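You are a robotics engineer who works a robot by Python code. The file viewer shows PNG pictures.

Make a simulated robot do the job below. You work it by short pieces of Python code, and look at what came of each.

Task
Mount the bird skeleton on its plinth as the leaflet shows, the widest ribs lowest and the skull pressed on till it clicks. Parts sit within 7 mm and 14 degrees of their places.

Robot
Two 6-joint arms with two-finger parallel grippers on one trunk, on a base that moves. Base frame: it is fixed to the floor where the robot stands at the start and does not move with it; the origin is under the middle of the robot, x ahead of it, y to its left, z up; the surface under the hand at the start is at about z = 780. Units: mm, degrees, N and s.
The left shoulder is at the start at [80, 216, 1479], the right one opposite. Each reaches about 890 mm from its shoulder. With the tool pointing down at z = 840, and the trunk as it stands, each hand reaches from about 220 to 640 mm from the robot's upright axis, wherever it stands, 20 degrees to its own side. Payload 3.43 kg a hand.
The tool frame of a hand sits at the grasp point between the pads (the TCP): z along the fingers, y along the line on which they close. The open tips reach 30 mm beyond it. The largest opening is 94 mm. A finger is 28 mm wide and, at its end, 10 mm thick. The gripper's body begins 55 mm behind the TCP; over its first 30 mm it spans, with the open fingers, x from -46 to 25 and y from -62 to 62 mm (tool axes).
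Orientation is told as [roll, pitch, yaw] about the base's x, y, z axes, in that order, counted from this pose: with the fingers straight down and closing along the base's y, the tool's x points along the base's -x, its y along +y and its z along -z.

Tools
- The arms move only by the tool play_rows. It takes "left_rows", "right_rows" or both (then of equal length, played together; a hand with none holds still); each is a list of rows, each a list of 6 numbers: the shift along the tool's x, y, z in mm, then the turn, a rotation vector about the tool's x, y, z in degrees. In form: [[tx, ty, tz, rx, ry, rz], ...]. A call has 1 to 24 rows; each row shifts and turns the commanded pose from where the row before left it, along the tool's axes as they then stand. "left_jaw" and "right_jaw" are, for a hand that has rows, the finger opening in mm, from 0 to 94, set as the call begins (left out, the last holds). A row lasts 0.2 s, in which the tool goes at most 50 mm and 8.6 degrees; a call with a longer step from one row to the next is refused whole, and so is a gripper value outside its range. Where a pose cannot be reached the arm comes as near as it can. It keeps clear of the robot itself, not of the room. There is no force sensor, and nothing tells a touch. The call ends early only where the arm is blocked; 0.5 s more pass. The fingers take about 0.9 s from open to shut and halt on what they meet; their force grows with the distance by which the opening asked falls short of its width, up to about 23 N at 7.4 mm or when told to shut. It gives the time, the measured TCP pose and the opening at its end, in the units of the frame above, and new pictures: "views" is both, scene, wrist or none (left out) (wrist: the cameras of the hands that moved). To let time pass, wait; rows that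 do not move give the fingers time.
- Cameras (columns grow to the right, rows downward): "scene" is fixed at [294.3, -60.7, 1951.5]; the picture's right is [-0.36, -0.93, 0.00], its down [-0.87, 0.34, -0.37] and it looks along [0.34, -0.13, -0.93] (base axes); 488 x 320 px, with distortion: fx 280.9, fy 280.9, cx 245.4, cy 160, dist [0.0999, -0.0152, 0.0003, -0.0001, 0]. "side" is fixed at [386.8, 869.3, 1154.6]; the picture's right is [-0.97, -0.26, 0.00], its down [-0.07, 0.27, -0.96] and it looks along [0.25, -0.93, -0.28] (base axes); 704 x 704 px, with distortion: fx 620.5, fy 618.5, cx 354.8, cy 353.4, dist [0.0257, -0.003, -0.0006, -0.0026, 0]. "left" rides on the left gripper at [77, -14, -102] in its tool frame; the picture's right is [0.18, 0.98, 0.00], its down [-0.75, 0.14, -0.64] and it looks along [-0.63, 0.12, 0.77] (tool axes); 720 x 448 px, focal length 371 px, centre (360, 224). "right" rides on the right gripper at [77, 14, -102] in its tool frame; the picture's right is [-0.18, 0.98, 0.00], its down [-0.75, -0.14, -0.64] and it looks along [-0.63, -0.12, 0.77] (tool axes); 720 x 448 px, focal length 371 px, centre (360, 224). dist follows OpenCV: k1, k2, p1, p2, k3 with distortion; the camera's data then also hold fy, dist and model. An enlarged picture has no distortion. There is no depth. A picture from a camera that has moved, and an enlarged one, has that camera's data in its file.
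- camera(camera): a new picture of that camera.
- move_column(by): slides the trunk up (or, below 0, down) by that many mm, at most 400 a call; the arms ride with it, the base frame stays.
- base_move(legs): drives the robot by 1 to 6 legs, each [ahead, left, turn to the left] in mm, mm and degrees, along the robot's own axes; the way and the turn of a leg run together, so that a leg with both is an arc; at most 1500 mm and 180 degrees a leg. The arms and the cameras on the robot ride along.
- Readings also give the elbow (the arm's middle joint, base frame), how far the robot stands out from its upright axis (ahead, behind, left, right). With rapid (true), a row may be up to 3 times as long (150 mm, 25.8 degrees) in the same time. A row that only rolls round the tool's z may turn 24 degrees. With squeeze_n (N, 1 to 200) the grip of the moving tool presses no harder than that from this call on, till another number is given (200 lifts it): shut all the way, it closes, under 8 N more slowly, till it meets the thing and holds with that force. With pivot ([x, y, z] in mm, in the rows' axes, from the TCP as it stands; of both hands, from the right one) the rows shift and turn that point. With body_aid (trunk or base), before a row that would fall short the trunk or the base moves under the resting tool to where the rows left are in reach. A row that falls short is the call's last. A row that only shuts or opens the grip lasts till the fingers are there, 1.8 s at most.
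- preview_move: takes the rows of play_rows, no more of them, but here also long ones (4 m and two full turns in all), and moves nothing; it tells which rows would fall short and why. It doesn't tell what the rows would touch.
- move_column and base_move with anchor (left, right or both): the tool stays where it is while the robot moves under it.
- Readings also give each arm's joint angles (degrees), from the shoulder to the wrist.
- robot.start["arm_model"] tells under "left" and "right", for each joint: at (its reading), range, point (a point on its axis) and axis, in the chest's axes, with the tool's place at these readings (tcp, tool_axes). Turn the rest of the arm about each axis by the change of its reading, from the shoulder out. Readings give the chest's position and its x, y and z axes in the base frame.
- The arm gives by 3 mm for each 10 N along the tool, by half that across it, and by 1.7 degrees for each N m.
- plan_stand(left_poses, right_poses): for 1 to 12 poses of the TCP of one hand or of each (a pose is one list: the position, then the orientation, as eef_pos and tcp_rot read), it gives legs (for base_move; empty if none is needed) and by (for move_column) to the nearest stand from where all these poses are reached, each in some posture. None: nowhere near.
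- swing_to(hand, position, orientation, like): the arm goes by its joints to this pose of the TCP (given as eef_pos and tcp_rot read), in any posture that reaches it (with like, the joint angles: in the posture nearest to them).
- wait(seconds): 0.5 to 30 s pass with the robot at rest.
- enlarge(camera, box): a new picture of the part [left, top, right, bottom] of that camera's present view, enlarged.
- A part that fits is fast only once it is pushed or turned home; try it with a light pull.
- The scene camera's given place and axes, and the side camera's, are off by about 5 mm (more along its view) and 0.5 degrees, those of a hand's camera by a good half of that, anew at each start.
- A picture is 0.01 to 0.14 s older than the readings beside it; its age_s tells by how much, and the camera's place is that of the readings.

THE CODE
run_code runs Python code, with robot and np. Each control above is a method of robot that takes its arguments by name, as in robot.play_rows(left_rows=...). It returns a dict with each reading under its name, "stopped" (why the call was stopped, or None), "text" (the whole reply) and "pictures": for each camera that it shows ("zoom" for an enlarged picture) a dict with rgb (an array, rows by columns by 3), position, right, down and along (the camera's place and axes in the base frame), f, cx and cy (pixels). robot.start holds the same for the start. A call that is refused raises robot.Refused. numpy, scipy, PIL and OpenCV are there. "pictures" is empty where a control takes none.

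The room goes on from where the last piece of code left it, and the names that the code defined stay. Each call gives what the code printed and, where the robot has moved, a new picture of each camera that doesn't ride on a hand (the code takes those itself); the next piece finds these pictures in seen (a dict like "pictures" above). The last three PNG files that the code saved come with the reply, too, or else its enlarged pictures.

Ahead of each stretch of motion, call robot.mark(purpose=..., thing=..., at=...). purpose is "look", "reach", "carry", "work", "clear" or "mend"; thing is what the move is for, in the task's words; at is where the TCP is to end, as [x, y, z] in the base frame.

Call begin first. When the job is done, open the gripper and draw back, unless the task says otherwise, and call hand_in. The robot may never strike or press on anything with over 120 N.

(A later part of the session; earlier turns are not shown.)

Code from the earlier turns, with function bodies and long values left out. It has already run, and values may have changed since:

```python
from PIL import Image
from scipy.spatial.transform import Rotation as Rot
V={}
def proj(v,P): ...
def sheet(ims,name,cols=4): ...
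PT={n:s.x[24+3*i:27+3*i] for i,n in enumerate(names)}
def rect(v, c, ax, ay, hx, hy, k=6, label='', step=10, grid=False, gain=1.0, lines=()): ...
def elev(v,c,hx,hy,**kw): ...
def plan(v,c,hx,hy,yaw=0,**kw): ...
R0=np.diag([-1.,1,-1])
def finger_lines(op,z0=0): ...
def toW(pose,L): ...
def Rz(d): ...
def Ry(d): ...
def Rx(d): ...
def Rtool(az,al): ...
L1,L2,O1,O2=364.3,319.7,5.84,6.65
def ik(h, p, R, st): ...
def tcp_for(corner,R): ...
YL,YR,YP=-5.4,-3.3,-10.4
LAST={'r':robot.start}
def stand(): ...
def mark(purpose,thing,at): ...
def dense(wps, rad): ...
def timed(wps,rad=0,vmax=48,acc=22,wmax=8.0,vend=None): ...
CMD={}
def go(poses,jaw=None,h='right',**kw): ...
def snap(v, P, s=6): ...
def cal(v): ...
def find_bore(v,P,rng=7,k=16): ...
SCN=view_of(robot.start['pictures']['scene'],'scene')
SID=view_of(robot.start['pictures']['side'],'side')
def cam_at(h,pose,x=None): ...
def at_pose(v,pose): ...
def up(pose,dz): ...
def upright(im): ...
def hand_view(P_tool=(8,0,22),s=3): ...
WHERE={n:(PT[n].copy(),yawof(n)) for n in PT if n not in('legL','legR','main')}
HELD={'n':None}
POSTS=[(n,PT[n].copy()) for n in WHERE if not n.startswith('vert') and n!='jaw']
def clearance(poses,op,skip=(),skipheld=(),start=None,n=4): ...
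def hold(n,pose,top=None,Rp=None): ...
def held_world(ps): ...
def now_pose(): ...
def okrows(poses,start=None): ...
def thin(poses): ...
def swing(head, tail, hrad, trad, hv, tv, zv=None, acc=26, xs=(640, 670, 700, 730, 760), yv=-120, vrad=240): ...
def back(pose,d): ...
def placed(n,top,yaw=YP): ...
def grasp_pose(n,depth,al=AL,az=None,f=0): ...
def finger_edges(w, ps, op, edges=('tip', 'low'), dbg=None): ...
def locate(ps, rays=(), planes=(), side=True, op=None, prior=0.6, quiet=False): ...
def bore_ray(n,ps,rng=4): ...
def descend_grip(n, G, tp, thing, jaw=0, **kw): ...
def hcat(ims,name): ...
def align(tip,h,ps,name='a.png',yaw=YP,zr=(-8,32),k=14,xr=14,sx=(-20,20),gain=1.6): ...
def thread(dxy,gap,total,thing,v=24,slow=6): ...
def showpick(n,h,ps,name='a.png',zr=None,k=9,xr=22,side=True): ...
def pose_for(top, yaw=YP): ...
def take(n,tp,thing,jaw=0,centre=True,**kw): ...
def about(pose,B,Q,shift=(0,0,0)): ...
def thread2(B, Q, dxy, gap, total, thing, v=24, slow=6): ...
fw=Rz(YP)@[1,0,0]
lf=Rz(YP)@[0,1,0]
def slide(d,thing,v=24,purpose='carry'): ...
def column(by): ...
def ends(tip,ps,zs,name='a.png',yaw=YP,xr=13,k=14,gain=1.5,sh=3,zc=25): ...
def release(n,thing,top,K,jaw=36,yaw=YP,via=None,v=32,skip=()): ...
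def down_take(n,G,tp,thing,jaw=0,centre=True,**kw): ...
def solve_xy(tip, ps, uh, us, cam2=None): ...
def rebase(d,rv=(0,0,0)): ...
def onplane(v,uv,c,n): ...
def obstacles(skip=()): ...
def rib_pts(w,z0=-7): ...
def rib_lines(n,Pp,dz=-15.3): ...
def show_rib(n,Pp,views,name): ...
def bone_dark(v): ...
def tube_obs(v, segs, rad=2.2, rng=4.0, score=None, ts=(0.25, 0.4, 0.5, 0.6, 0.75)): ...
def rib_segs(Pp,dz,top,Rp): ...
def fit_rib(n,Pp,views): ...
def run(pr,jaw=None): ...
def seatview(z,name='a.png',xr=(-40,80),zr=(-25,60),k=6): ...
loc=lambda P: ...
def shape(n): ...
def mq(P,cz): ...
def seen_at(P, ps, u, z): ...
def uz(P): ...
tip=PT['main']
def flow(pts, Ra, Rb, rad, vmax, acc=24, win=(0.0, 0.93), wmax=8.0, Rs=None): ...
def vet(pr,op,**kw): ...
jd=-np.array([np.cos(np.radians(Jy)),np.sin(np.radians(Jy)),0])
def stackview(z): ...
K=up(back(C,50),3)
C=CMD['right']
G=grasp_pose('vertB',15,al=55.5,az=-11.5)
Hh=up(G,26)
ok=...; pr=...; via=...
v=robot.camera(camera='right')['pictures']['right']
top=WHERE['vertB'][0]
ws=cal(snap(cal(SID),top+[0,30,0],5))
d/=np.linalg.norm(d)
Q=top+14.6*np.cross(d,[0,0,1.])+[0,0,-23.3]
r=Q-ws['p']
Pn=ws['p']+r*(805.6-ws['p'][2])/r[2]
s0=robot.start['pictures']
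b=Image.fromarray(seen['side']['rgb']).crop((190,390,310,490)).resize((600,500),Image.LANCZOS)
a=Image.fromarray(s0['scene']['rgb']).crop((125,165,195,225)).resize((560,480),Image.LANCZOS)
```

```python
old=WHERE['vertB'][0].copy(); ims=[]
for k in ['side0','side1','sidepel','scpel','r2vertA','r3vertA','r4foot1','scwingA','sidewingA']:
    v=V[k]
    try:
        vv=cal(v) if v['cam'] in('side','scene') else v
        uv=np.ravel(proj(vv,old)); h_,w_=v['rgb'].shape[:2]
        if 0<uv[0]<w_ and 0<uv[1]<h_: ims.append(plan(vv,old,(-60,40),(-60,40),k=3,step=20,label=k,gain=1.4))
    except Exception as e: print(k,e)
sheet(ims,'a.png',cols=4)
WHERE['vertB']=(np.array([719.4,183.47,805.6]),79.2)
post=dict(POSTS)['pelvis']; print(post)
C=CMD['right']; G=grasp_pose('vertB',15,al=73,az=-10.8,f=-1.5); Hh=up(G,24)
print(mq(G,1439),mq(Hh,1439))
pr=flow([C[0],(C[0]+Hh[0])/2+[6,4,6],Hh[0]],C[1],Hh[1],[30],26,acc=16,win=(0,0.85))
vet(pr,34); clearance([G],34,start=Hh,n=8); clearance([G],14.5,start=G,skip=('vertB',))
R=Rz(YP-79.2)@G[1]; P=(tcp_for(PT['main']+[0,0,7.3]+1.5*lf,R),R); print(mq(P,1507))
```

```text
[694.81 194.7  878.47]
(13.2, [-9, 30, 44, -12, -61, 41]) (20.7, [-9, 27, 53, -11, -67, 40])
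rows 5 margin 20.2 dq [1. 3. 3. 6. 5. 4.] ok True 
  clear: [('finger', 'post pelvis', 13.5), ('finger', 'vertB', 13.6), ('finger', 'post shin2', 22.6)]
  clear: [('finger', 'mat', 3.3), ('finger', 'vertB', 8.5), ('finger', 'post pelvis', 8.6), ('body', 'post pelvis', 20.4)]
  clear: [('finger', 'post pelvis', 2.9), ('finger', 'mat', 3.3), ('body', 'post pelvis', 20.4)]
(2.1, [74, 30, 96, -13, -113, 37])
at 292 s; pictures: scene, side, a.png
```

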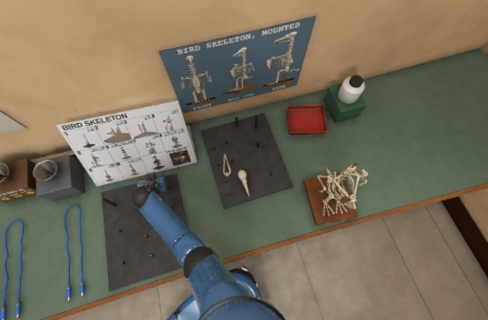

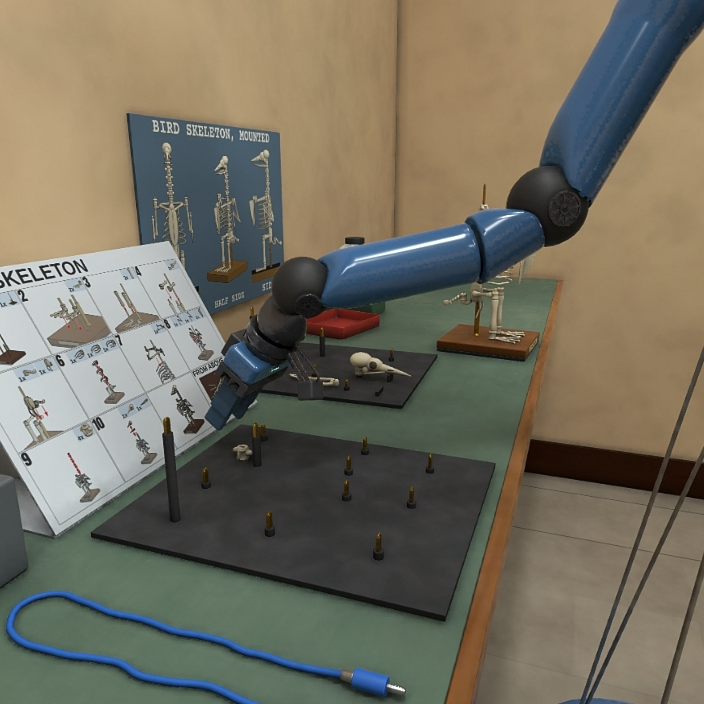

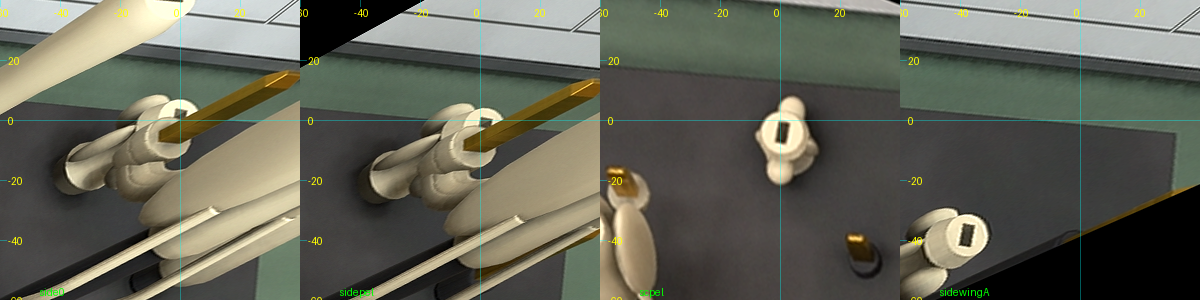

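```python
mark('mend','fourth vertebra',Hh[0]); go(pr)
ps=now_pose(); rays=bore_ray('vertB',ps); tp=locate(ps,rays); showpick('vertB',18.3,tp,k=11)
Image.fromarray(hand_view(P_tool=(20,0,40),s=2)['rgb']).rotate(180).save('b.png')
```

```text
t 293.7 stop None | right [722.1, 182.0, 848.8] [0.0, -16.8, -11.0] open 34.0 q [-8.6, 26.6, 0.0, 54.3, -10.8, -67.5, 39.5] chest [70.6, 160.3, 1439.2]
   err [-0.36 -0.89  1.42] [ 0.04  0.2  -0.2 ]
  reading [-0.36 -0.89  1.42] camera [-0.66  0.15  1.32] rot [ 0.04  0.2  -0.2 ] [-0.04  0.05 -0.17]
  bore vertB [0. 0. 0.] 0 [0. 0.] 9.0
  side edges [('tip', -0.15, 0.02), ('low', 0.9, 0.03)]
  located: from estimate [-0.72 -0.13 -0.21] from command [-1.07 -0.37  0.7 ] misfit 1.2
at 294 s; pictures: scene, side, a.png, b.png
```

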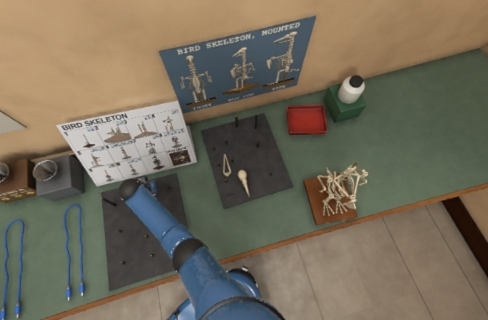

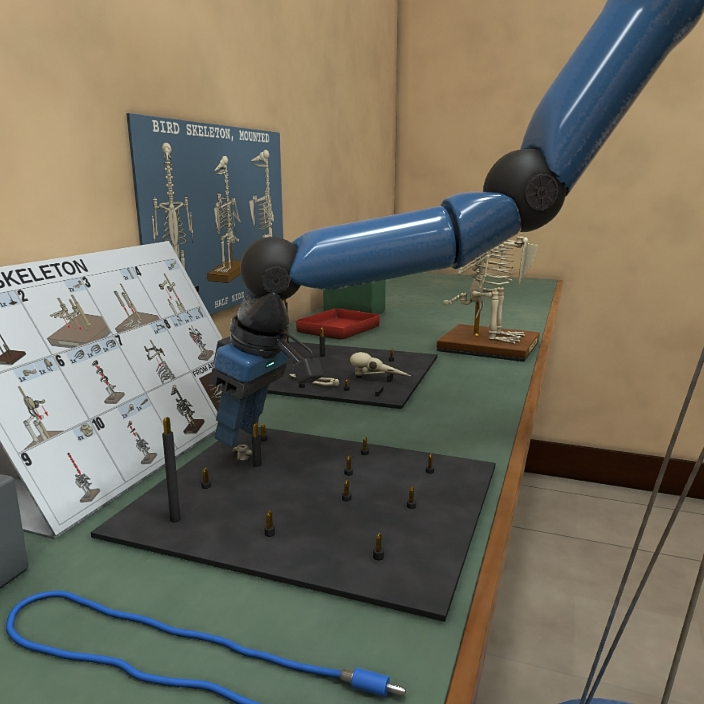

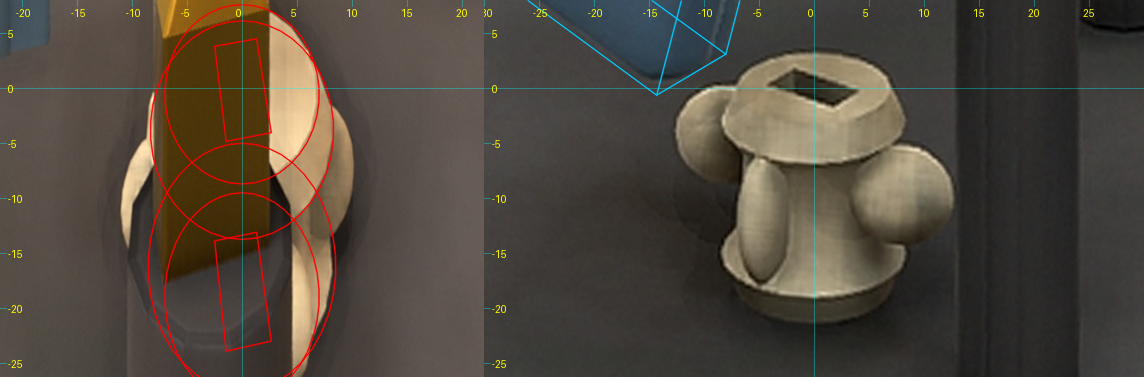

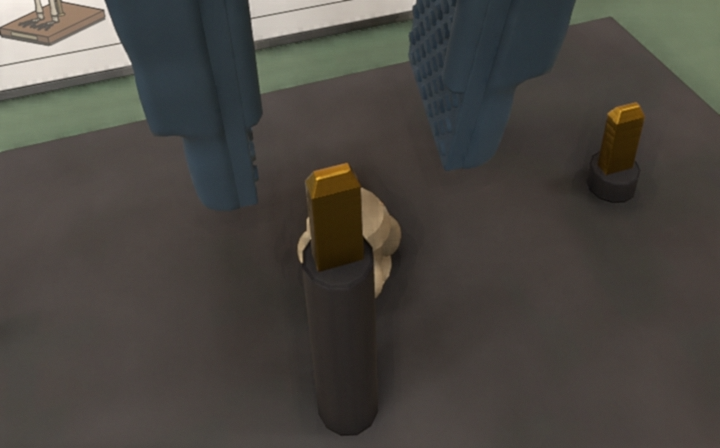

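```python
tp=locate(tp,[seen_at(WHERE['vertB'][0],tp,-0.35,0)],side=False)
op,b=down_take('vertB',G,tp,'fourth vertebra'); print(op)
ps=now_pose(); tp2=locate(ps); showpick('vertB',18.3,tp2,k=12,xr=24)
```

```text
located: from estimate [-0.11 -0.3  -0.  ] from command [-1.17 -0.67  0.7 ] misfit 0.5
t 295.0 stop None | right [723.7, 182.8, 824.3] [0.0, -16.8, -11.0] open 34.0 q [-8.6, 29.2, 0.0, 45.2, -11.4, -61.2, 40.9] chest [70.8, 160.2, 1439.2]
   err [ 0.06 -0.76  1.62] [ 0.04  0.2  -0.2 ]
t 295.7 stop None | right [724.0, 183.0, 824.0] [0.0, -16.8, -11.0] open 14.6 q [-8.6, 29.3, 0.0, 45.0, -11.4, -61.1, 40.9] chest [70.8, 160.2, 1439.2]
   err [ 0.36 -0.56  1.32] [ 0.04  0.2  -0.2 ]
held vertB [ 8.18  0.   16.09]
14.6
  reading [ 0.36 -0.56  1.32] camera [-0.07  0.57  0.25] rot [ 0.04  0.2  -0.2 ] [ 0.    0.14 -0.21]
  side edges [('tip', 0.25, 0.07), ('low', 0.25, 0.06)]
  located: from estimate [-0.15  0.05 -0.29] from command [-0.06  0.05  0.23] misfit 0.5
at 296 s; pictures: scene, side, b.png, a.png
```

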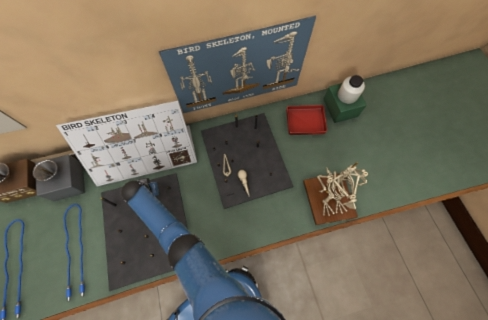

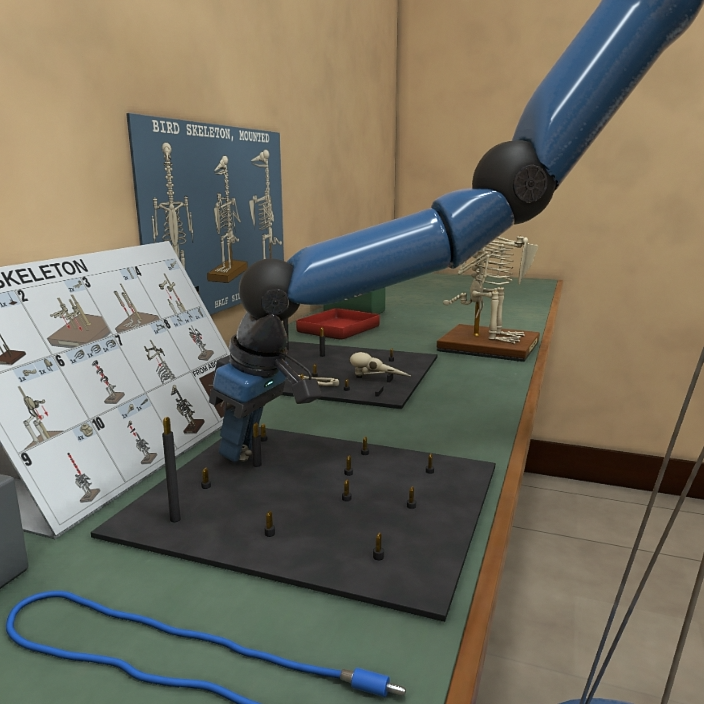

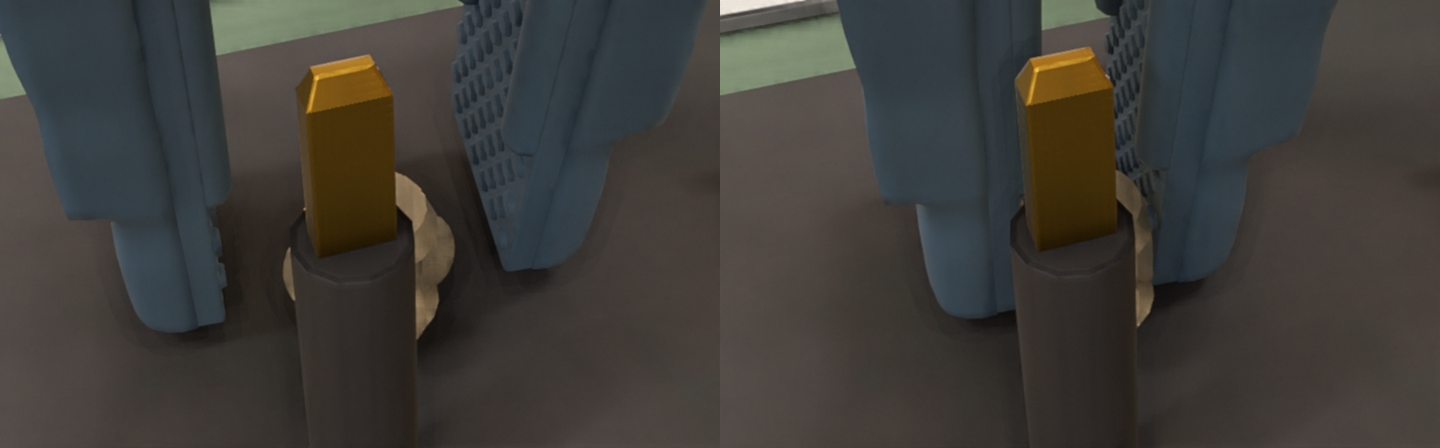

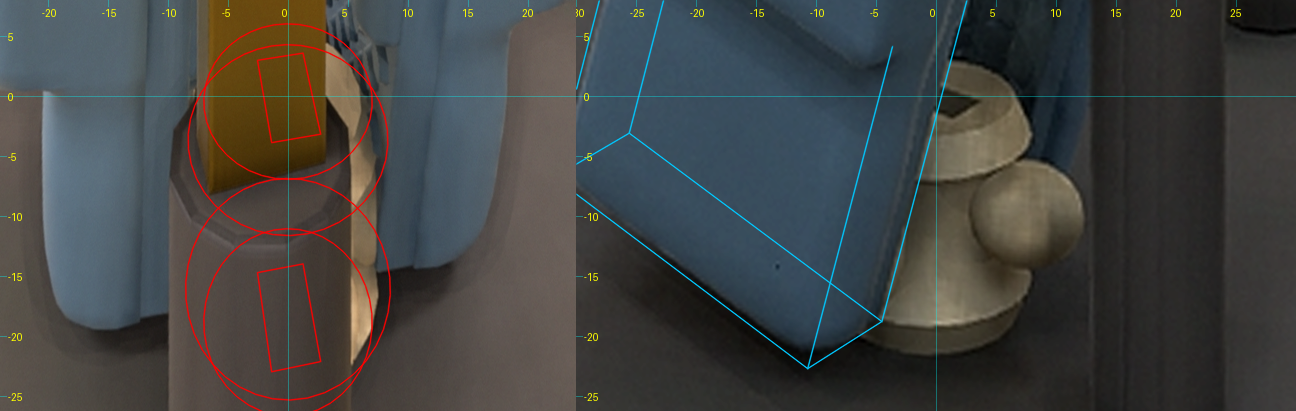

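```python
hold('vertB',(tp2[0],CMD['right'][1]),top=WHERE['vertB'][0]+[0.4,0,0]); HELD['p'][1]=0
mark('carry','fourth vertebra to the rod',CMD['right'][0]+[0,0,67]); column(67)
C=CMD['right']; H=up(pose_for(tip+[0,0,18.0+3.5]),[1.2,0.8,0])
for via in ([110,50,6],[110,30,6],[110,10,4],[120,-10,4]):
    pr=flow([C[0],C[0]+[6,-14,80],[700,-200,1090],H[0]+via,H[0]],C[1],H[1],[(50,100),160,(100,80)],[44,49,49,30],acc=24,win=(0.05,0.93))
    ok=vet(pr,14.6)
    if ok: break
print(np.array([p for p,R in pr]).round(),[mq(p,stand()[3])[0] for p in pr])
b=hand_view(); upright(Image.fromarray(b['rgb'])).save('a.png')
```

```text
held vertB [ 8.59 -0.85 15.48]
t 297.1 stop None | right [723.4, 183.6, 889.5] [0.0, -16.8, -11.0] open 14.6 q [-8.6, 29.1, 0.0, 45.4, -11.4, -61.3, 40.8] chest [69.6, 159.9, 1505.5]
   err [-0.24  0.04 -0.18] [ 0.04  0.2  -0.2 ]
rows 22 margin 1.7 dq [ 5.  3. 11.  1.  7.  3.] ok True 
  clear: [('held', 'main', 2.6), ('finger', 'main', 7.0), ('held', 'post pelvis', 19.6)]
[[ 724.  182.  901.]
 [ 727.  175.  933.]
 [ 727.  148.  965.]
 [ 725.  109.  987.]
 [ 721.   65. 1004.]
 [ 718.   20. 1018.]
 [ 714.  -24. 1033.]
 [ 710.  -69. 1047.]
 [ 704. -113. 1062.]
 [ 696. -157. 1076.]
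 [ 685. -201. 1091.]
 [ 671. -243. 1105.]
 [ 655. -285. 1119.]
 [ 636. -326. 1133.]
 [ 616. -366. 1147.]
 [ 593. -405. 1159.]
 [ 571. -431. 1166.]
 [ 550. -450. 1170.]
 [ 527. -467. 1171.]
 [ 502. -480. 1171.]
 [ 476. -492. 1169.]
 [ 466. -497. 1169.]] [16.1, 26.3, 37.2, 32.0, 27.9, 24.4, 21.3, 18.5, 15.9, 13.3, 10.9, 8.7, 6.7, 4.9, 3.4, 2.3, 1.9, 1.7, 1.7, 1.8, 2.0, 2.1]
at 297 s; pictures: scene, side, a.png
```

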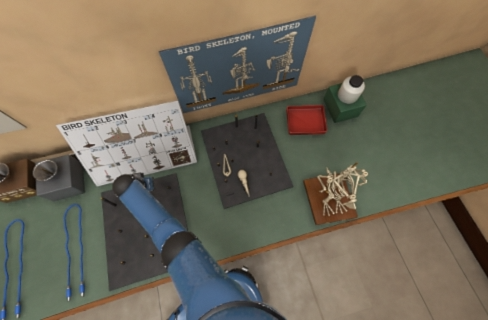

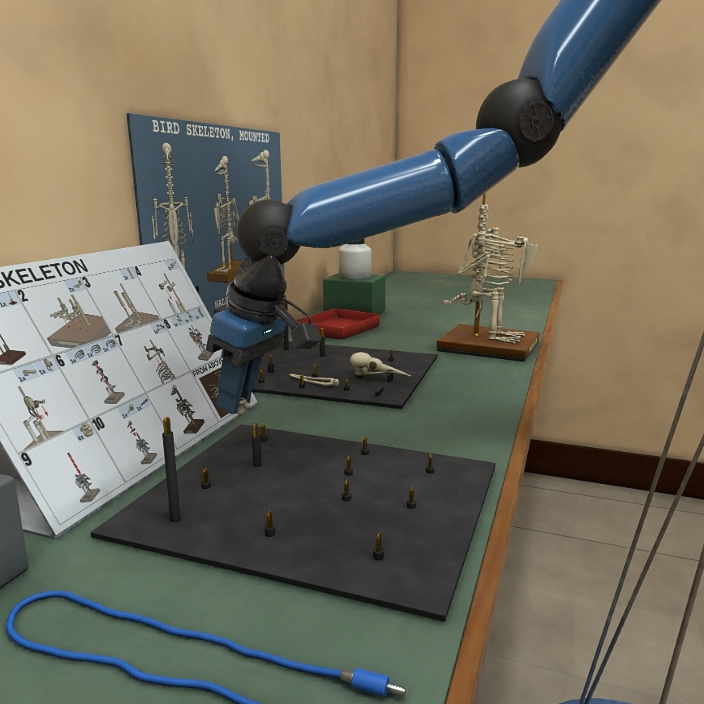

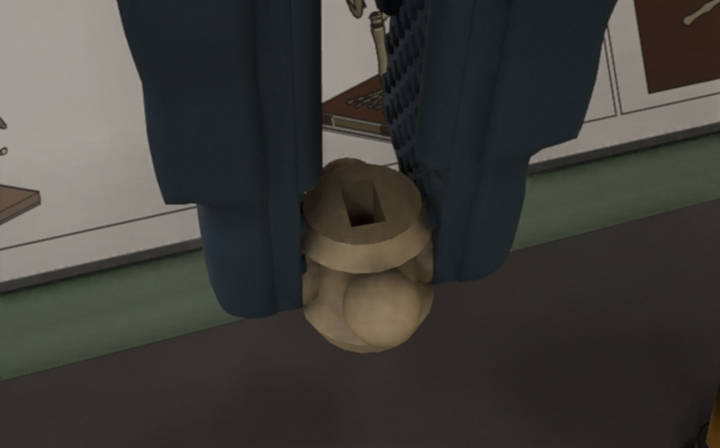

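```python
C=CMD['right']; P=held_world(C)[0]; w=at_pose(snap(cam_at('right',C),P),C); Q,a,sz,e=find_bore(w,P,4); print(Q-P,a,sz,e)
if e<.2 and abs(a-79.2)<3: HELD['yaw']=(a+79.2)/2
H=up(pose_for(tip+[0,0,18.0+5]),[1.2,0.8,0])
pr=flow([C[0],C[0]+[6,-14,80],[700,-200,1090],H[0]+[110,40,5],H[0]],C[1],H[1],[(50,100),160,(100,80)],[44,49,49,30],acc=24,win=(0.05,0.93))
vet(pr,14.6); ok=okrows(thin(pr))[0]
if ok:
    mark('carry','fourth vertebra to the rod',H[0]); run(pr); ps=now_pose()
    ends(tip,ps,((-16,26),),zc=10,xr=14,k=16); print(held_world(ps)[0]-tip)
    b0=np.r_[tip[:2],1087.7]; wh=at_pose(snap(cam_at('right',ps),b0,5),ps)
    plan(wh,b0,(-14,14),(-14,14),yaw=YP,k=20,step=2,grid=True,gain=1.5).save('b.png')
```

```text
[-355.44   76.92    0.  ] 72.14390217750626 [715.49  81.22] 0.1998151453266318
rows 22 margin 1.9 dq [ 5.  3. 11.  1.  7.  3.] ok True 
  clear: [('held', 'main', 4.1), ('finger', 'main', 8.3), ('held', 'post pelvis', 19.6)]
t 302.0 stop None | right [466.3, -497.4, 1170.2] [-0.2, -16.9, -100.3] open 14.6 q [74.2, 30.1, 0.0, 95.6, -12.7, -112.8, 36.9] chest [69.7, 159.7, 1505.6]
   err [ 0.16 -0.83 -0.19] [0.13 0.17 0.04]
  reading [ 0.16 -0.83 -0.19] camera [-0.3  -1.08  0.07] rot [0.13 0.17 0.04] [0.05 0.15 0.03]
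[ 1.12  0.18 22.96]
at 302 s; pictures: scene, side, a.png, b.png
```

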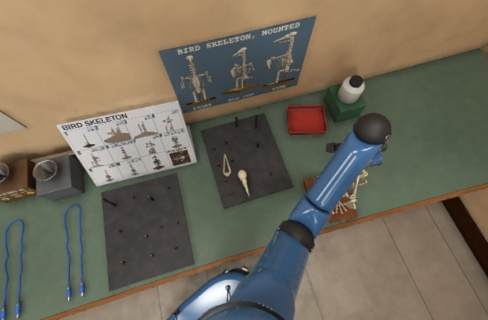

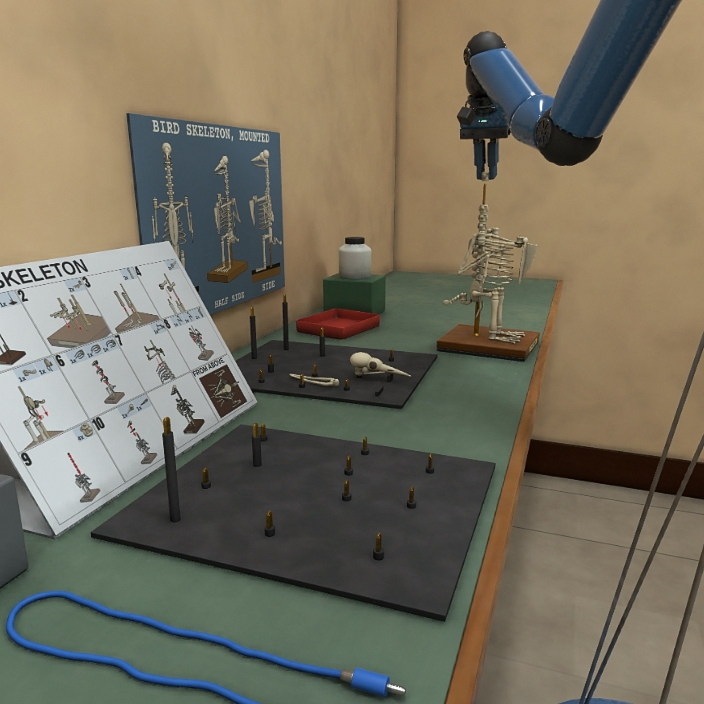

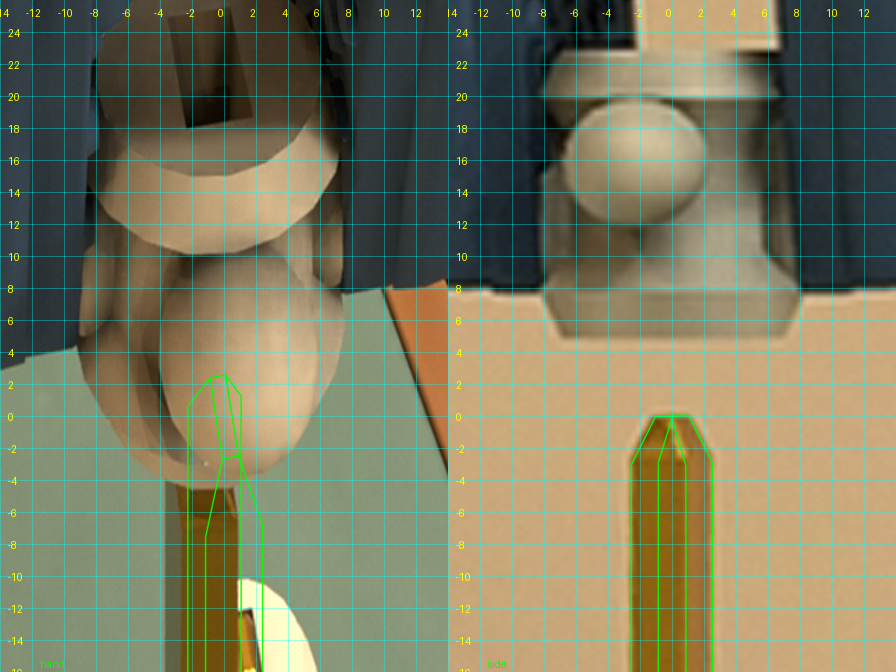

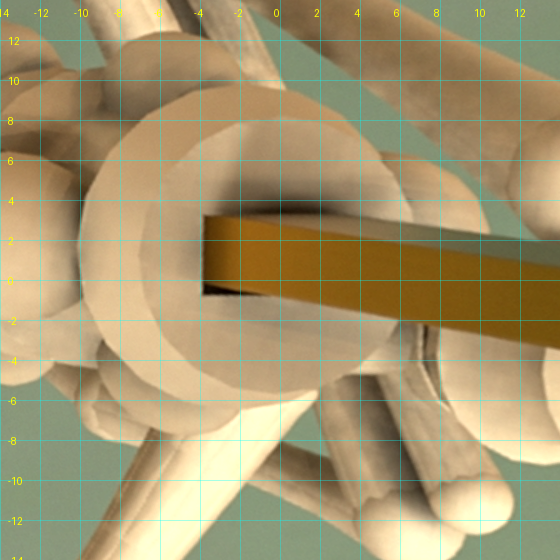

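```python
thread2(tip+[0,0,4.9],np.eye(3),np.array([0.15,-1.1]),4.9,46.8,'fourth vertebra down the rod',v=22,slow=5)
stackview(1087.7)
```

```text
t 303.4 stop None | right [466.6, -497.9, 1123.9] [-0.2, -16.9, -100.3] open 14.6 q [74.2, 27.0, 0.0, 91.6, -12.1, -105.8, 38.6] chest [69.5, 159.7, 1505.6]
   err [ 0.31 -0.23  0.31] [0.13 0.17 0.04]
  reading [ 0.31 -0.23  0.31] camera [-0.54 -0.03 -0.85] rot [0.13 0.17 0.04] [ 0.05  0.11 -0.06]
at 303 s; pictures: scene, side, a.png
```

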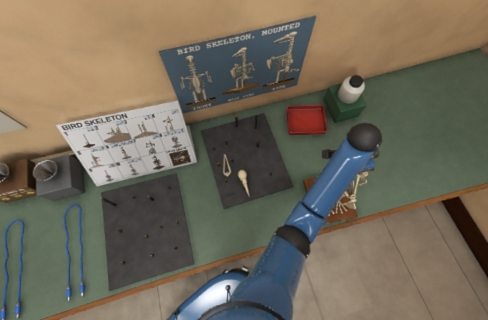

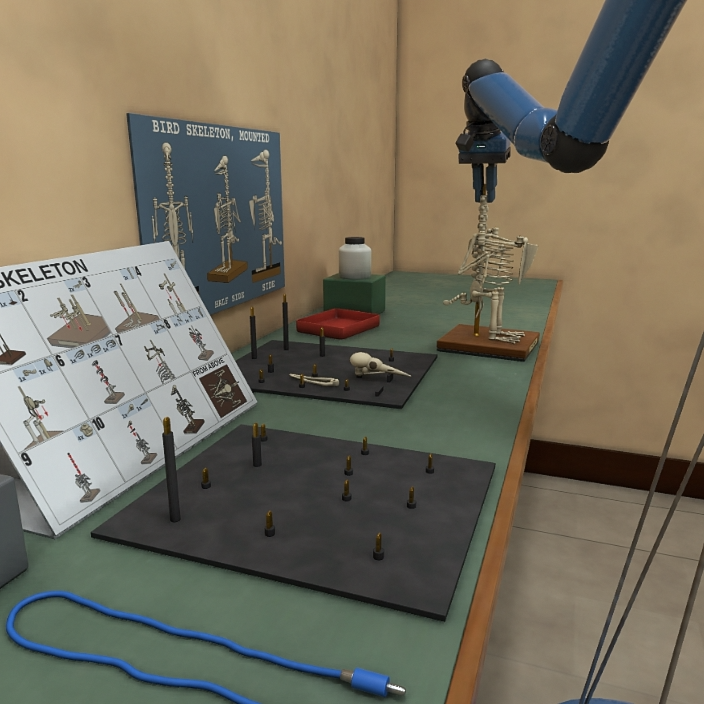

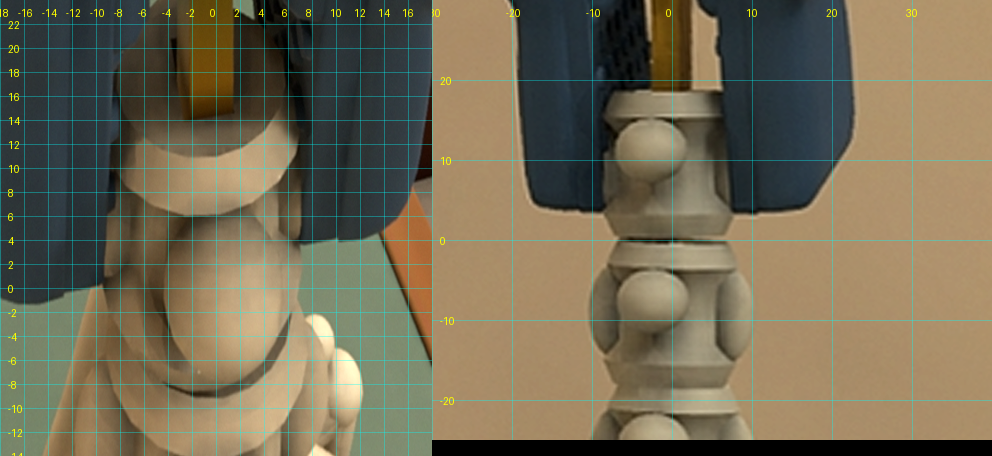

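```python
J=WHERE['jaw'][0]
sc=cal(snap(cal(SCN),J+[30,-20,0],6)); ws=cal(snap(cal(SID),J+40*jd,6)); V['scJ']=sc; V['sideJ']=ws
print(find_bore(sc,J,7),find_bore(ws,J,7),find_bore(V['jaw_C2'],J,7))
yj=np.degrees(np.arctan2(jd[1],jd[0]))
ims=[plan(v,J+[0,0,-5],(-30,30),(-20,100),yaw=yj,k=7,step=5,grid=True,gain=g,label=l) for v,l,g in ((sc,'scene',1.0),(ws,'side',1.1),(V['jaw_C1'],'hand',1.1))]
hcat(ims,'a.png')
```

```text
(array([ 686.58, -128.91,  798.14]), np.float64(-12.762630303049706), array([7.56, 3.94]), 0.06659550711976947) (array([ 686.54, -128.77,  798.14]), np.float64(-11.864437468018899), array([7.35, 3.69]), 0.06732626996937631) (array([ 686.83, -128.26,  798.14]), np.float64(-12.264916771533876), array([7.39, 3.4 ]), 0.06267767658853127)
at 303 s; pictures: a.png
```

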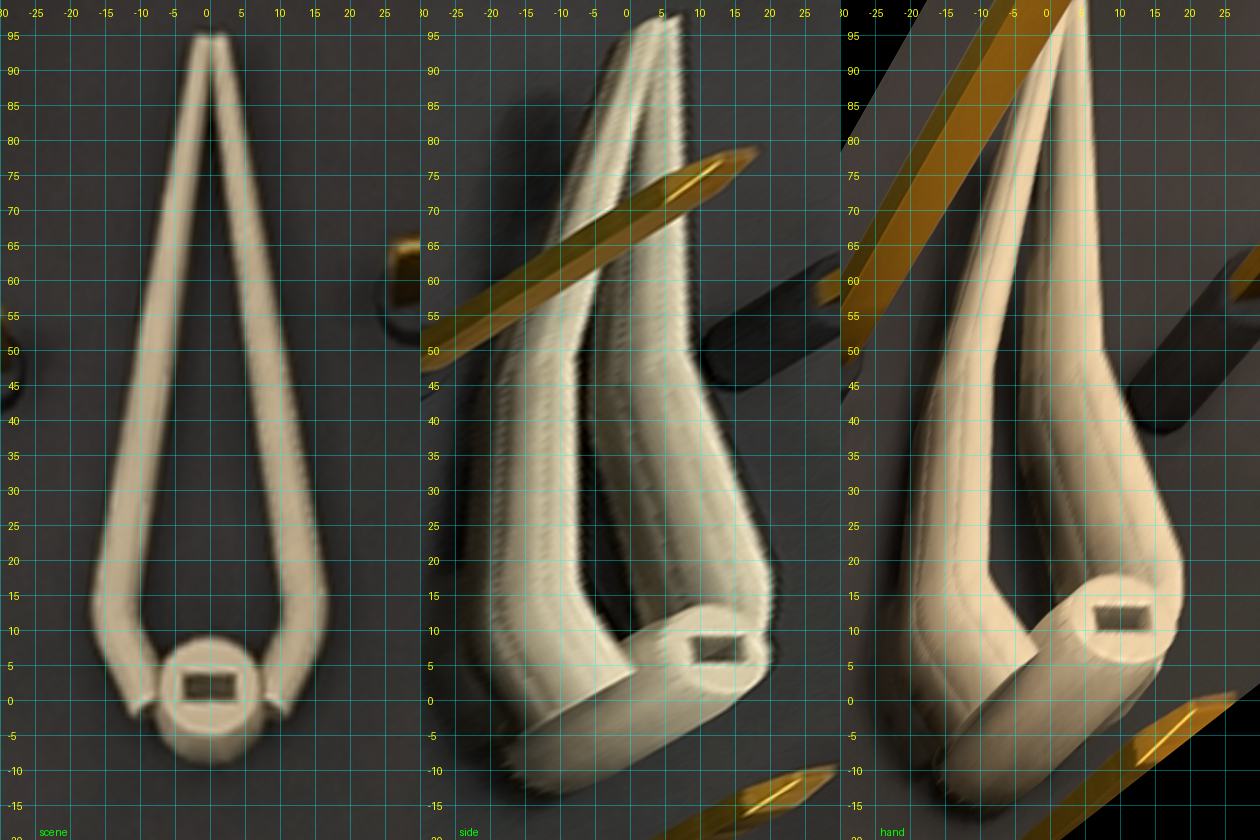

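```python
J=np.array([686.55,-128.85,798.14]); Jaz=-12.4; jd=Rz(Jaz)@np.array([1.,0,0]); WHERE['jaw']=(J,Jaz+180)
print(shape('jaw'),shape('skull'))
def jaw_grasp(al,ahead=16.3,zc=788.1):
    R=Rtool(Jaz,al); c=J+ahead*jd; c[2]=zc; return (c-R@np.array([-14,0,30.]),R)
for al in (110,114,118):
    G=jaw_grasp(al); print(al,[(cz,)+mq(G,cz) for cz in (1340,1360,1380,1400)])
    Q=Rz(YP+180-Jaz); T=(tip+[0,0,10.8+5]+Q@(G[0]-J),Q@G[1]); print('   rod',mq(T,1506))
sk=np.array([657,-185,820.]); ws=cal(snap(cal(SID),sk+[-30,0,0],6)); sc=cal(snap(cal(SCN),sk+[-30,0,0],6)); V['sideSk']=ws; V['scSk']=sc
hcat([elev(ws,sk,(-35,110),(-36,36),k=7,step=10,grid=True,gain=1.1),plan(sc,sk+[0,0,8],(-30,30),(-110,30),k=5,step=10,grid=True)],'a.png')
```

```text
[((0, 0, -5), (0, 0, -5), 8), ((0, 11, -5), (-92, 2, -2), 3.5), ((0, -11, -5), (-92, -2, -2), 3.5)] [((-2, 0, 17), (-2, 0, 17), 19), ((0, 0, -5), (0, 0, 0), 8.5), ((-28, 0, 12), (-28, 0, 12), 14), ((-30, 0, 10), (-100, 0, -8), 6)]
110 [(1340, 11.4, [29, 40, 44, 0, -104, 0]), (1360, 7.5, [29, 42, 37, 0, -98, 0]), (1380, 2.2, [29, 45, 25, 0, -91, 0]), (1400, -99, None)]
   rod (1.0, [86, 28, 98, 19, -114, 131])
114 [(1340, 4.5, [29, 46, 31, 0, -101, 0]), (1360, -99, None), (1380, -99, None), (1400, -99, None)]
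   rod (3.2, [87, 27, 99, 22, -112, 131])
118 [(1340, -99, None), (1360, -99, None), (1380, -99, None), (1400, -99, None)]
   rod (5.5, [89, 25, 100, 26, -109, 131])
at 303 s; pictures: a.png
```

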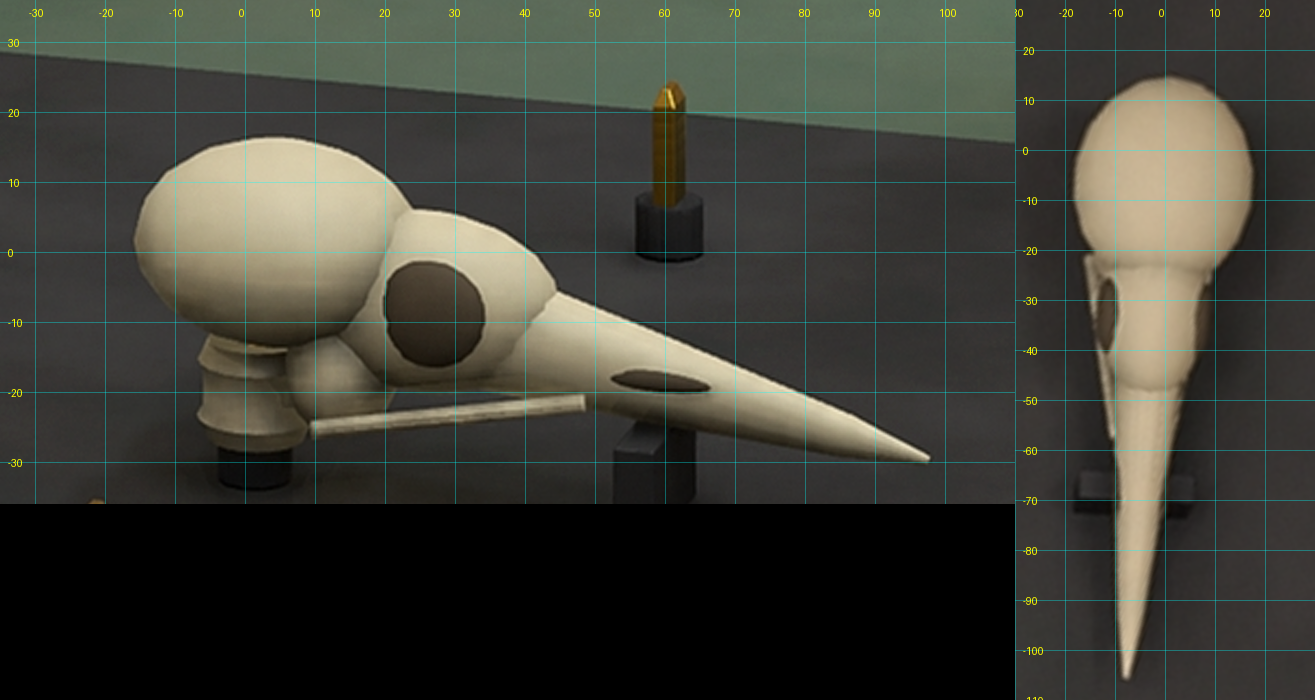

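```python
_shape5=shape
def shape(n):
    if n=='jaw': return [((0,0,-5.4),(0,0,-5.5),7.5)]+[(a*np.array([1,s,1]),b*np.array([1,s,1]),r) for s in(1,-1) for a,b,r in ((np.array([0,10,-5.4]),np.array([-14.5,13.5,-6.1]),3.4),(np.array([-14.5,13.5,-6.1]),np.array([-47,8.5,-8]),3.2),(np.array([-47,8.5,-8]),np.array([-95,1.5,-4.5]),2.5))]
    if n=='skull': return [((0,0,7),(0,0,8),7.5),((0,0,28),(-6,0,28),16),((-3,3,28),(-3,-3,28),15),((-22,0,20),(-30,0,20),13),((-12,0,8),(-12,0,8.1),7),((-40,0,14),(-70,0,6),7),((-70,0,6),(-97,0,0),3.5),((-12,12,5),(-50,6,8),1.5),((-12,-12,5),(-50,-6,8),1.5)]
    return _shape5(n)
WHERE['skull']=(np.array([655.5,-185.,793.5]),-3.6)      # for the skull this is the mouth of its bore
for i,(n,p) in enumerate(POSTS):
    if n=='skull': POSTS[i]=(n,np.array([655.5,-185.,800]))
POSTS+= [('jawpin',np.array([658.5,-113.5,806.])),('e1',np.array([737.,-108.,811.])),('e2',np.array([734.,-170.,811.]))]
C=CMD['right']; K=up(C,24*lf+[0,0,36])
placed('vertB',np.r_[tip[:2],1105.7],YP); HELD['n']=None
pr0=[C]*4+timed([C,K],vmax=26,acc=16); ok,t=okrows(pr0); print(ok,mq(K,1506)); clearance(pr0[3:],44)
G=jaw_grasp(113.5); by=1335-stand()[3]; Hh=up(G,22-by)
pr=flow([K[0],K[0]+60*lf+50*fw+[0,0,-6],Hh[0]],K[1],Hh[1],[70],[40,49],acc=24,win=(0.0,0.95))
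ms=[mq(p,1506) for p in pr]; print(len(pr),[m[0] for m in ms]); print(okrows([K]+thin(pr))); clearance(pr,44,start=K); clearance([up(Hh,by),G],44,start=Hh,n=12)
```

```text
True (1.6, [72, 27, 99, -13, -113, 39])
  clear: [('finger', 'vertB', 12.1), ('finger', 'vertA', 14.8), ('finger', 'main', 17.1)]
16 [1.4, 0.2, -1.6, -3.1, -4.3, -5.3, -6.0, -6.5, -6.7, -6.6, -6.2, -5.3, -3.8, 0.0, 4.4, 6.1]
(False, 'right hand would fall short: row 4, 5, 6, 8, 17 (row 4: joint 5 at its end (1 is at the shoulder); short by 12.0 mm and 3.0 degrees; another posture of the arm reaches the last pose; with body_aid the robot looks for a place from which the rows are in reach)')
  clear: [('finger', 'main', 13.0)]
  clear: [('finger', 'mat', 0.8), ('finger', 'jaw', 5.1), ('finger', 'post e1', 13.8), ('finger', 'skull', 14.1), ('finger', 'post jawpin', 21.0), ('finger', 'post e2', 23.3)]
at 303 s; pictures: scene, side
```

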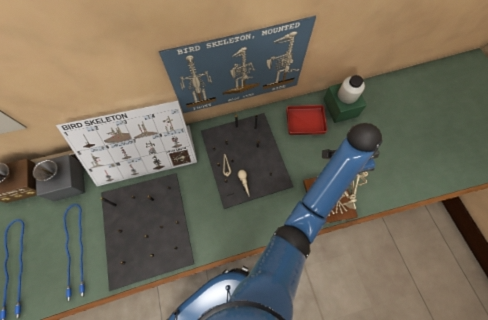

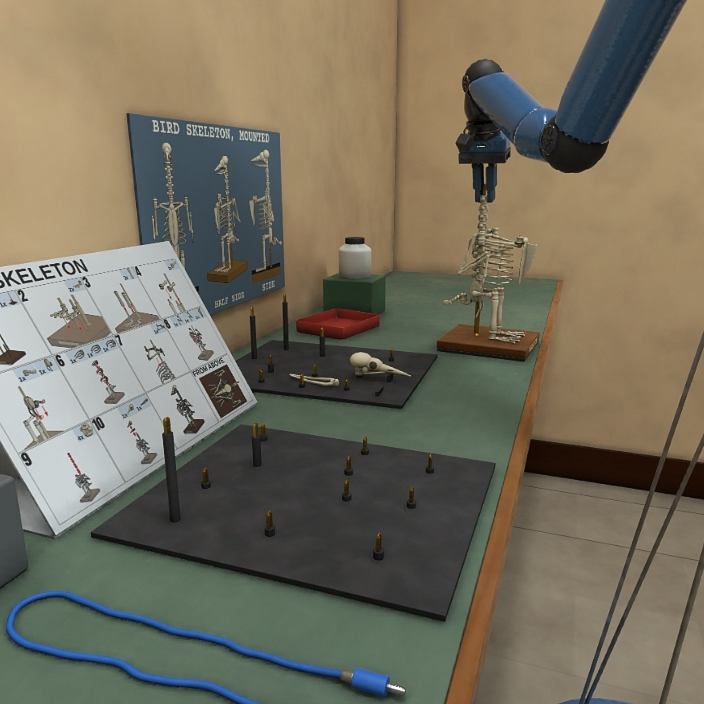

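```python
def fk(q,st=None):
    st=st or stand(); sg=-1; B=Rz(st[2]); c=np.array([st[0],st[1],st[3]]); sh=np.array([79.7,215.6*sg,0.2])
    az=q[0]*sg; u=np.radians(q[1]-90+O1); pf=q[2]+q[1]-90; l=np.radians(pf-O2)
    w=sh+Rz(az)@np.array([L1*np.cos(u)+L2*np.cos(l),0,L1*np.sin(u)+L2*np.sin(l)])
    R=B@Rz(az)@Ry(-pf)@Rx(-q[3]*sg)@Ry(-q[4]-90)@R0@Rz(-q[5]*sg); return B@w+c+205*R[:,2],R
def jflow(wps,rad=8,vmax=49,acc=24,wmax=8.2,st=None):
    # poses joined in joint space with rounded corners (rad in degrees), timed by the tool's way and turn
    st=st or stand(); qs=[ik('right',p,R,st)['q'] for p,R in wps]
    Q,us=dense([(q*10,None) for q in qs],np.array(rad)*10 if not np.isscalar(rad) else rad*10); Q=Q/10
    ps_=[fk(q,st) for q in Q]; P=np.array([p for p,R in ps_]); Rr=Rot.from_matrix([R for p,R in ps_])
    dp=np.linalg.norm(np.diff(P,axis=0),axis=1); da=np.degrees((Rr[:-1].inv()*Rr[1:]).magnitude())
    vm=np.array(vmax if not np.isscalar(vmax) else [vmax]*(len(wps)-1),float); vv=vm[np.minimum(us.astype(int),len(vm)-1)]
    ds=np.maximum(np.maximum(dp,da*vv[1:]/wmax),1e-6); v=vv.copy(); v[0]=v[-1]=0
    T=np.diff(P,axis=0)/ds[:,None]; kap=np.linalg.norm(np.diff(T,axis=0),axis=1)/ds[1:]
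    from scipy.ndimage import median_filter
    v[1:-1]=np.minimum(v[1:-1],np.maximum(np.sqrt(1.5*acc/np.maximum(median_filter(kap,5),1e-9)),8))
    for i in range(1,len(v)): v[i]=min(v[i],np.sqrt(v[i-1]**2+2*acc*ds[i-1]))
    for i in range(len(v)-2,-1,-1): v[i]=min(v[i],np.sqrt(v[i+1]**2+2*acc*ds[i]))
    t=np.r_[0,np.cumsum(2*ds/(v[:-1]+v[1:]))]; N=max(1,int(np.ceil(t[-1]-1e-6))); tt=np.linspace(0,t[-1],N+1)[1:]
    out=[fk(np.array([np.interp(x,t,Q[:,k]) for k in range(6)]),st) for x in tt]; out[-1]=wps[-1]; return out
p,R=fk(ik('right',*K,stand())['q']); print(p-K[0],np.abs(R-K[1]).max())
K=up(C,36*lf+[0,0,14]); pr0=[C]*4+timed([C,K],vmax=26,acc=16); print(okrows(pr0)[0],mq(K,1506)); clearance(pr0[3:],44)
pr=jflow([K,up(K,40*lf+12*fw),Hh],rad=5,vmax=[36,49])
ms=[mq(p,1506) for p in pr]; print(len(pr),[m[0] for m in ms]); print(okrows([K]+thin(pr))); clearance(pr,44,start=K); print(np.array([p for p,R in pr]).round())
```

```text
[-0. -0.  0.] 3.3306690738754696e-16
True (4.0, [71, 24, 100, -13, -111, 41])
  clear: [('finger', 'vertB', 12.1), ('finger', 'vertA', 14.8), ('finger', 'main', 17.1)]
15 [3.3, 2.0, 2.0, 2.3, 2.7, 3.1, 3.5, 3.8, 4.2, 4.6, 5.0, 5.4, 5.8, 6.0, 6.1]
(True, 'every row is in reach')
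  clear: [('finger', 'vertB', 19.0), ('finger', 'main', 20.0)]
[[ 478. -453. 1138.]
 [ 496. -427. 1135.]
 [ 522. -412. 1124.]
 [ 550. -398. 1111.]
 [ 575. -380. 1098.]
 [ 599. -360. 1087.]
 [ 621. -338. 1075.]
 [ 641. -313. 1064.]
 [ 658. -286. 1054.]
 [ 673. -258. 1044.]
 [ 685. -228. 1035.]
 [ 694. -196. 1027.]
 [ 699. -164. 1020.]
 [ 701. -140. 1015.]
 [ 702. -132. 1014.]]
at 303 s; pictures: scene, side
```

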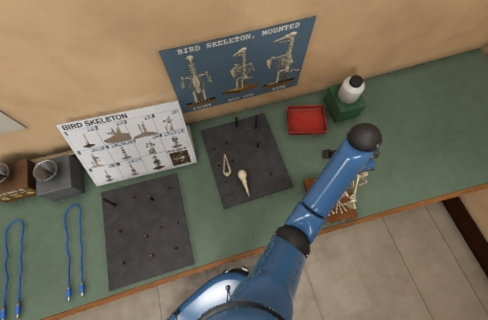

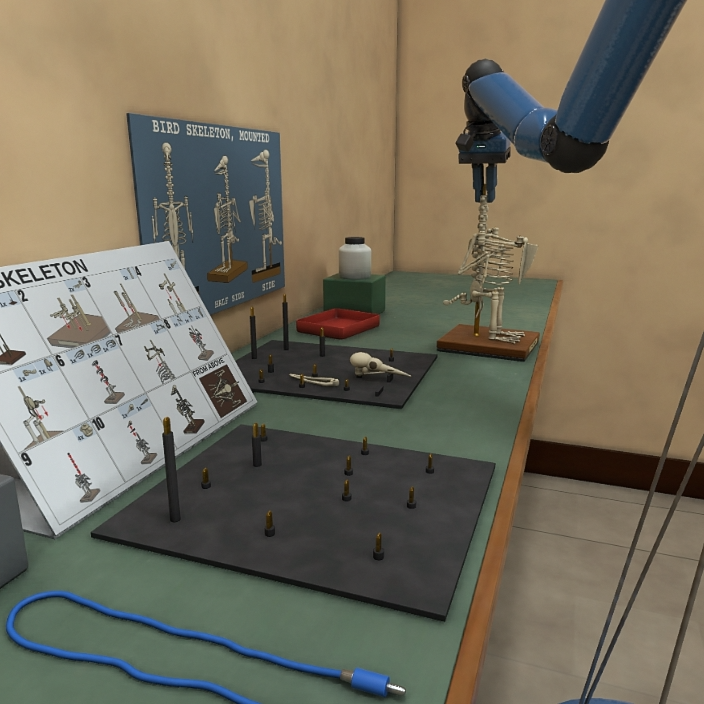

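```python
mark('clear','fourth vertebra',K[0]); go(pr0,jaw=46)
mark('reach','jaw',up(Hh,by)[0]); go(pr); column(by)
ps=now_pose(); rays=bore_ray('jaw',ps); tp=locate(ps,rays,side=False)
def jawview(tp,name='a.png'):
    wh=at_pose(snap(cam_at('right',tp),J+10*jd+[0,0,-4],3.5),tp); op=LAST['r']['right_opening']
    fl=[(toW(tp,L),(0,200,255)) for L in finger_lines(op)]
    ws=cal(snap(cal(SID),J+10*jd+[0,0,5],6))
    a=plan(wh,J+[0,0,-6],(-36,36),(-16,44),yaw=Jaz,k=8,step=5,grid=True,gain=1.2,lines=fl)
    b=rect(ws,J+17*(Rz(Jaz)@np.array([0,1.,0])),-jd,np.array([0,0,1.]),(-45,25),(-16,40),k=9,step=5,grid=True,gain=1.4,lines=fl)
    hcat([a,b],name)
jawview(tp)
```

```text
t 306.1 stop None | right [473.2, -461.8, 1137.7] [-0.1, -16.9, -100.3] open 45.6 q [71.1, 24.2, 0.0, 99.0, -13.2, -110.8, 40.2] chest [69.6, 159.5, 1505.6]
   err [0.41 0.46 0.11] [0.12 0.08 0.07]
t 309.5 stop None | right [702.5, -132.9, 1014.0] [0.2, 23.5, -12.1] open 45.6 q [29.4, 42.3, 0.0, 43.4, 0.1, -109.2, -0.3] chest [69.8, 160.0, 1505.6]
   err [ 0.89 -0.74  0.21] [ 0.18 -0.04  0.22]
t 312.1 stop None | right [701.5, -132.4, 844.7] [0.1, 23.2, -12.3] open 45.6 q [29.5, 42.3, 0.0, 43.6, 0.2, -109.2, -0.2] chest [70.4, 159.8, 1335.8]
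   err [-0.11 -0.24  1.51] [ 0.03 -0.31  0.06]
  reading [-0.11 -0.24  1.51] camera [-1.02  0.54  0.05] rot [ 0.03 -0.31  0.06] [ 0.23 -0.14  0.03]
  bore jaw [-0.45  0.22  0.  ] -12.6 [7.72 4.23] 0.07
  located: from estimate [ 0.41 -0.2   0.05] from command [ 0.03 -0.1   0.57] misfit 0.7
at 312 s; pictures: scene, side, a.png
```

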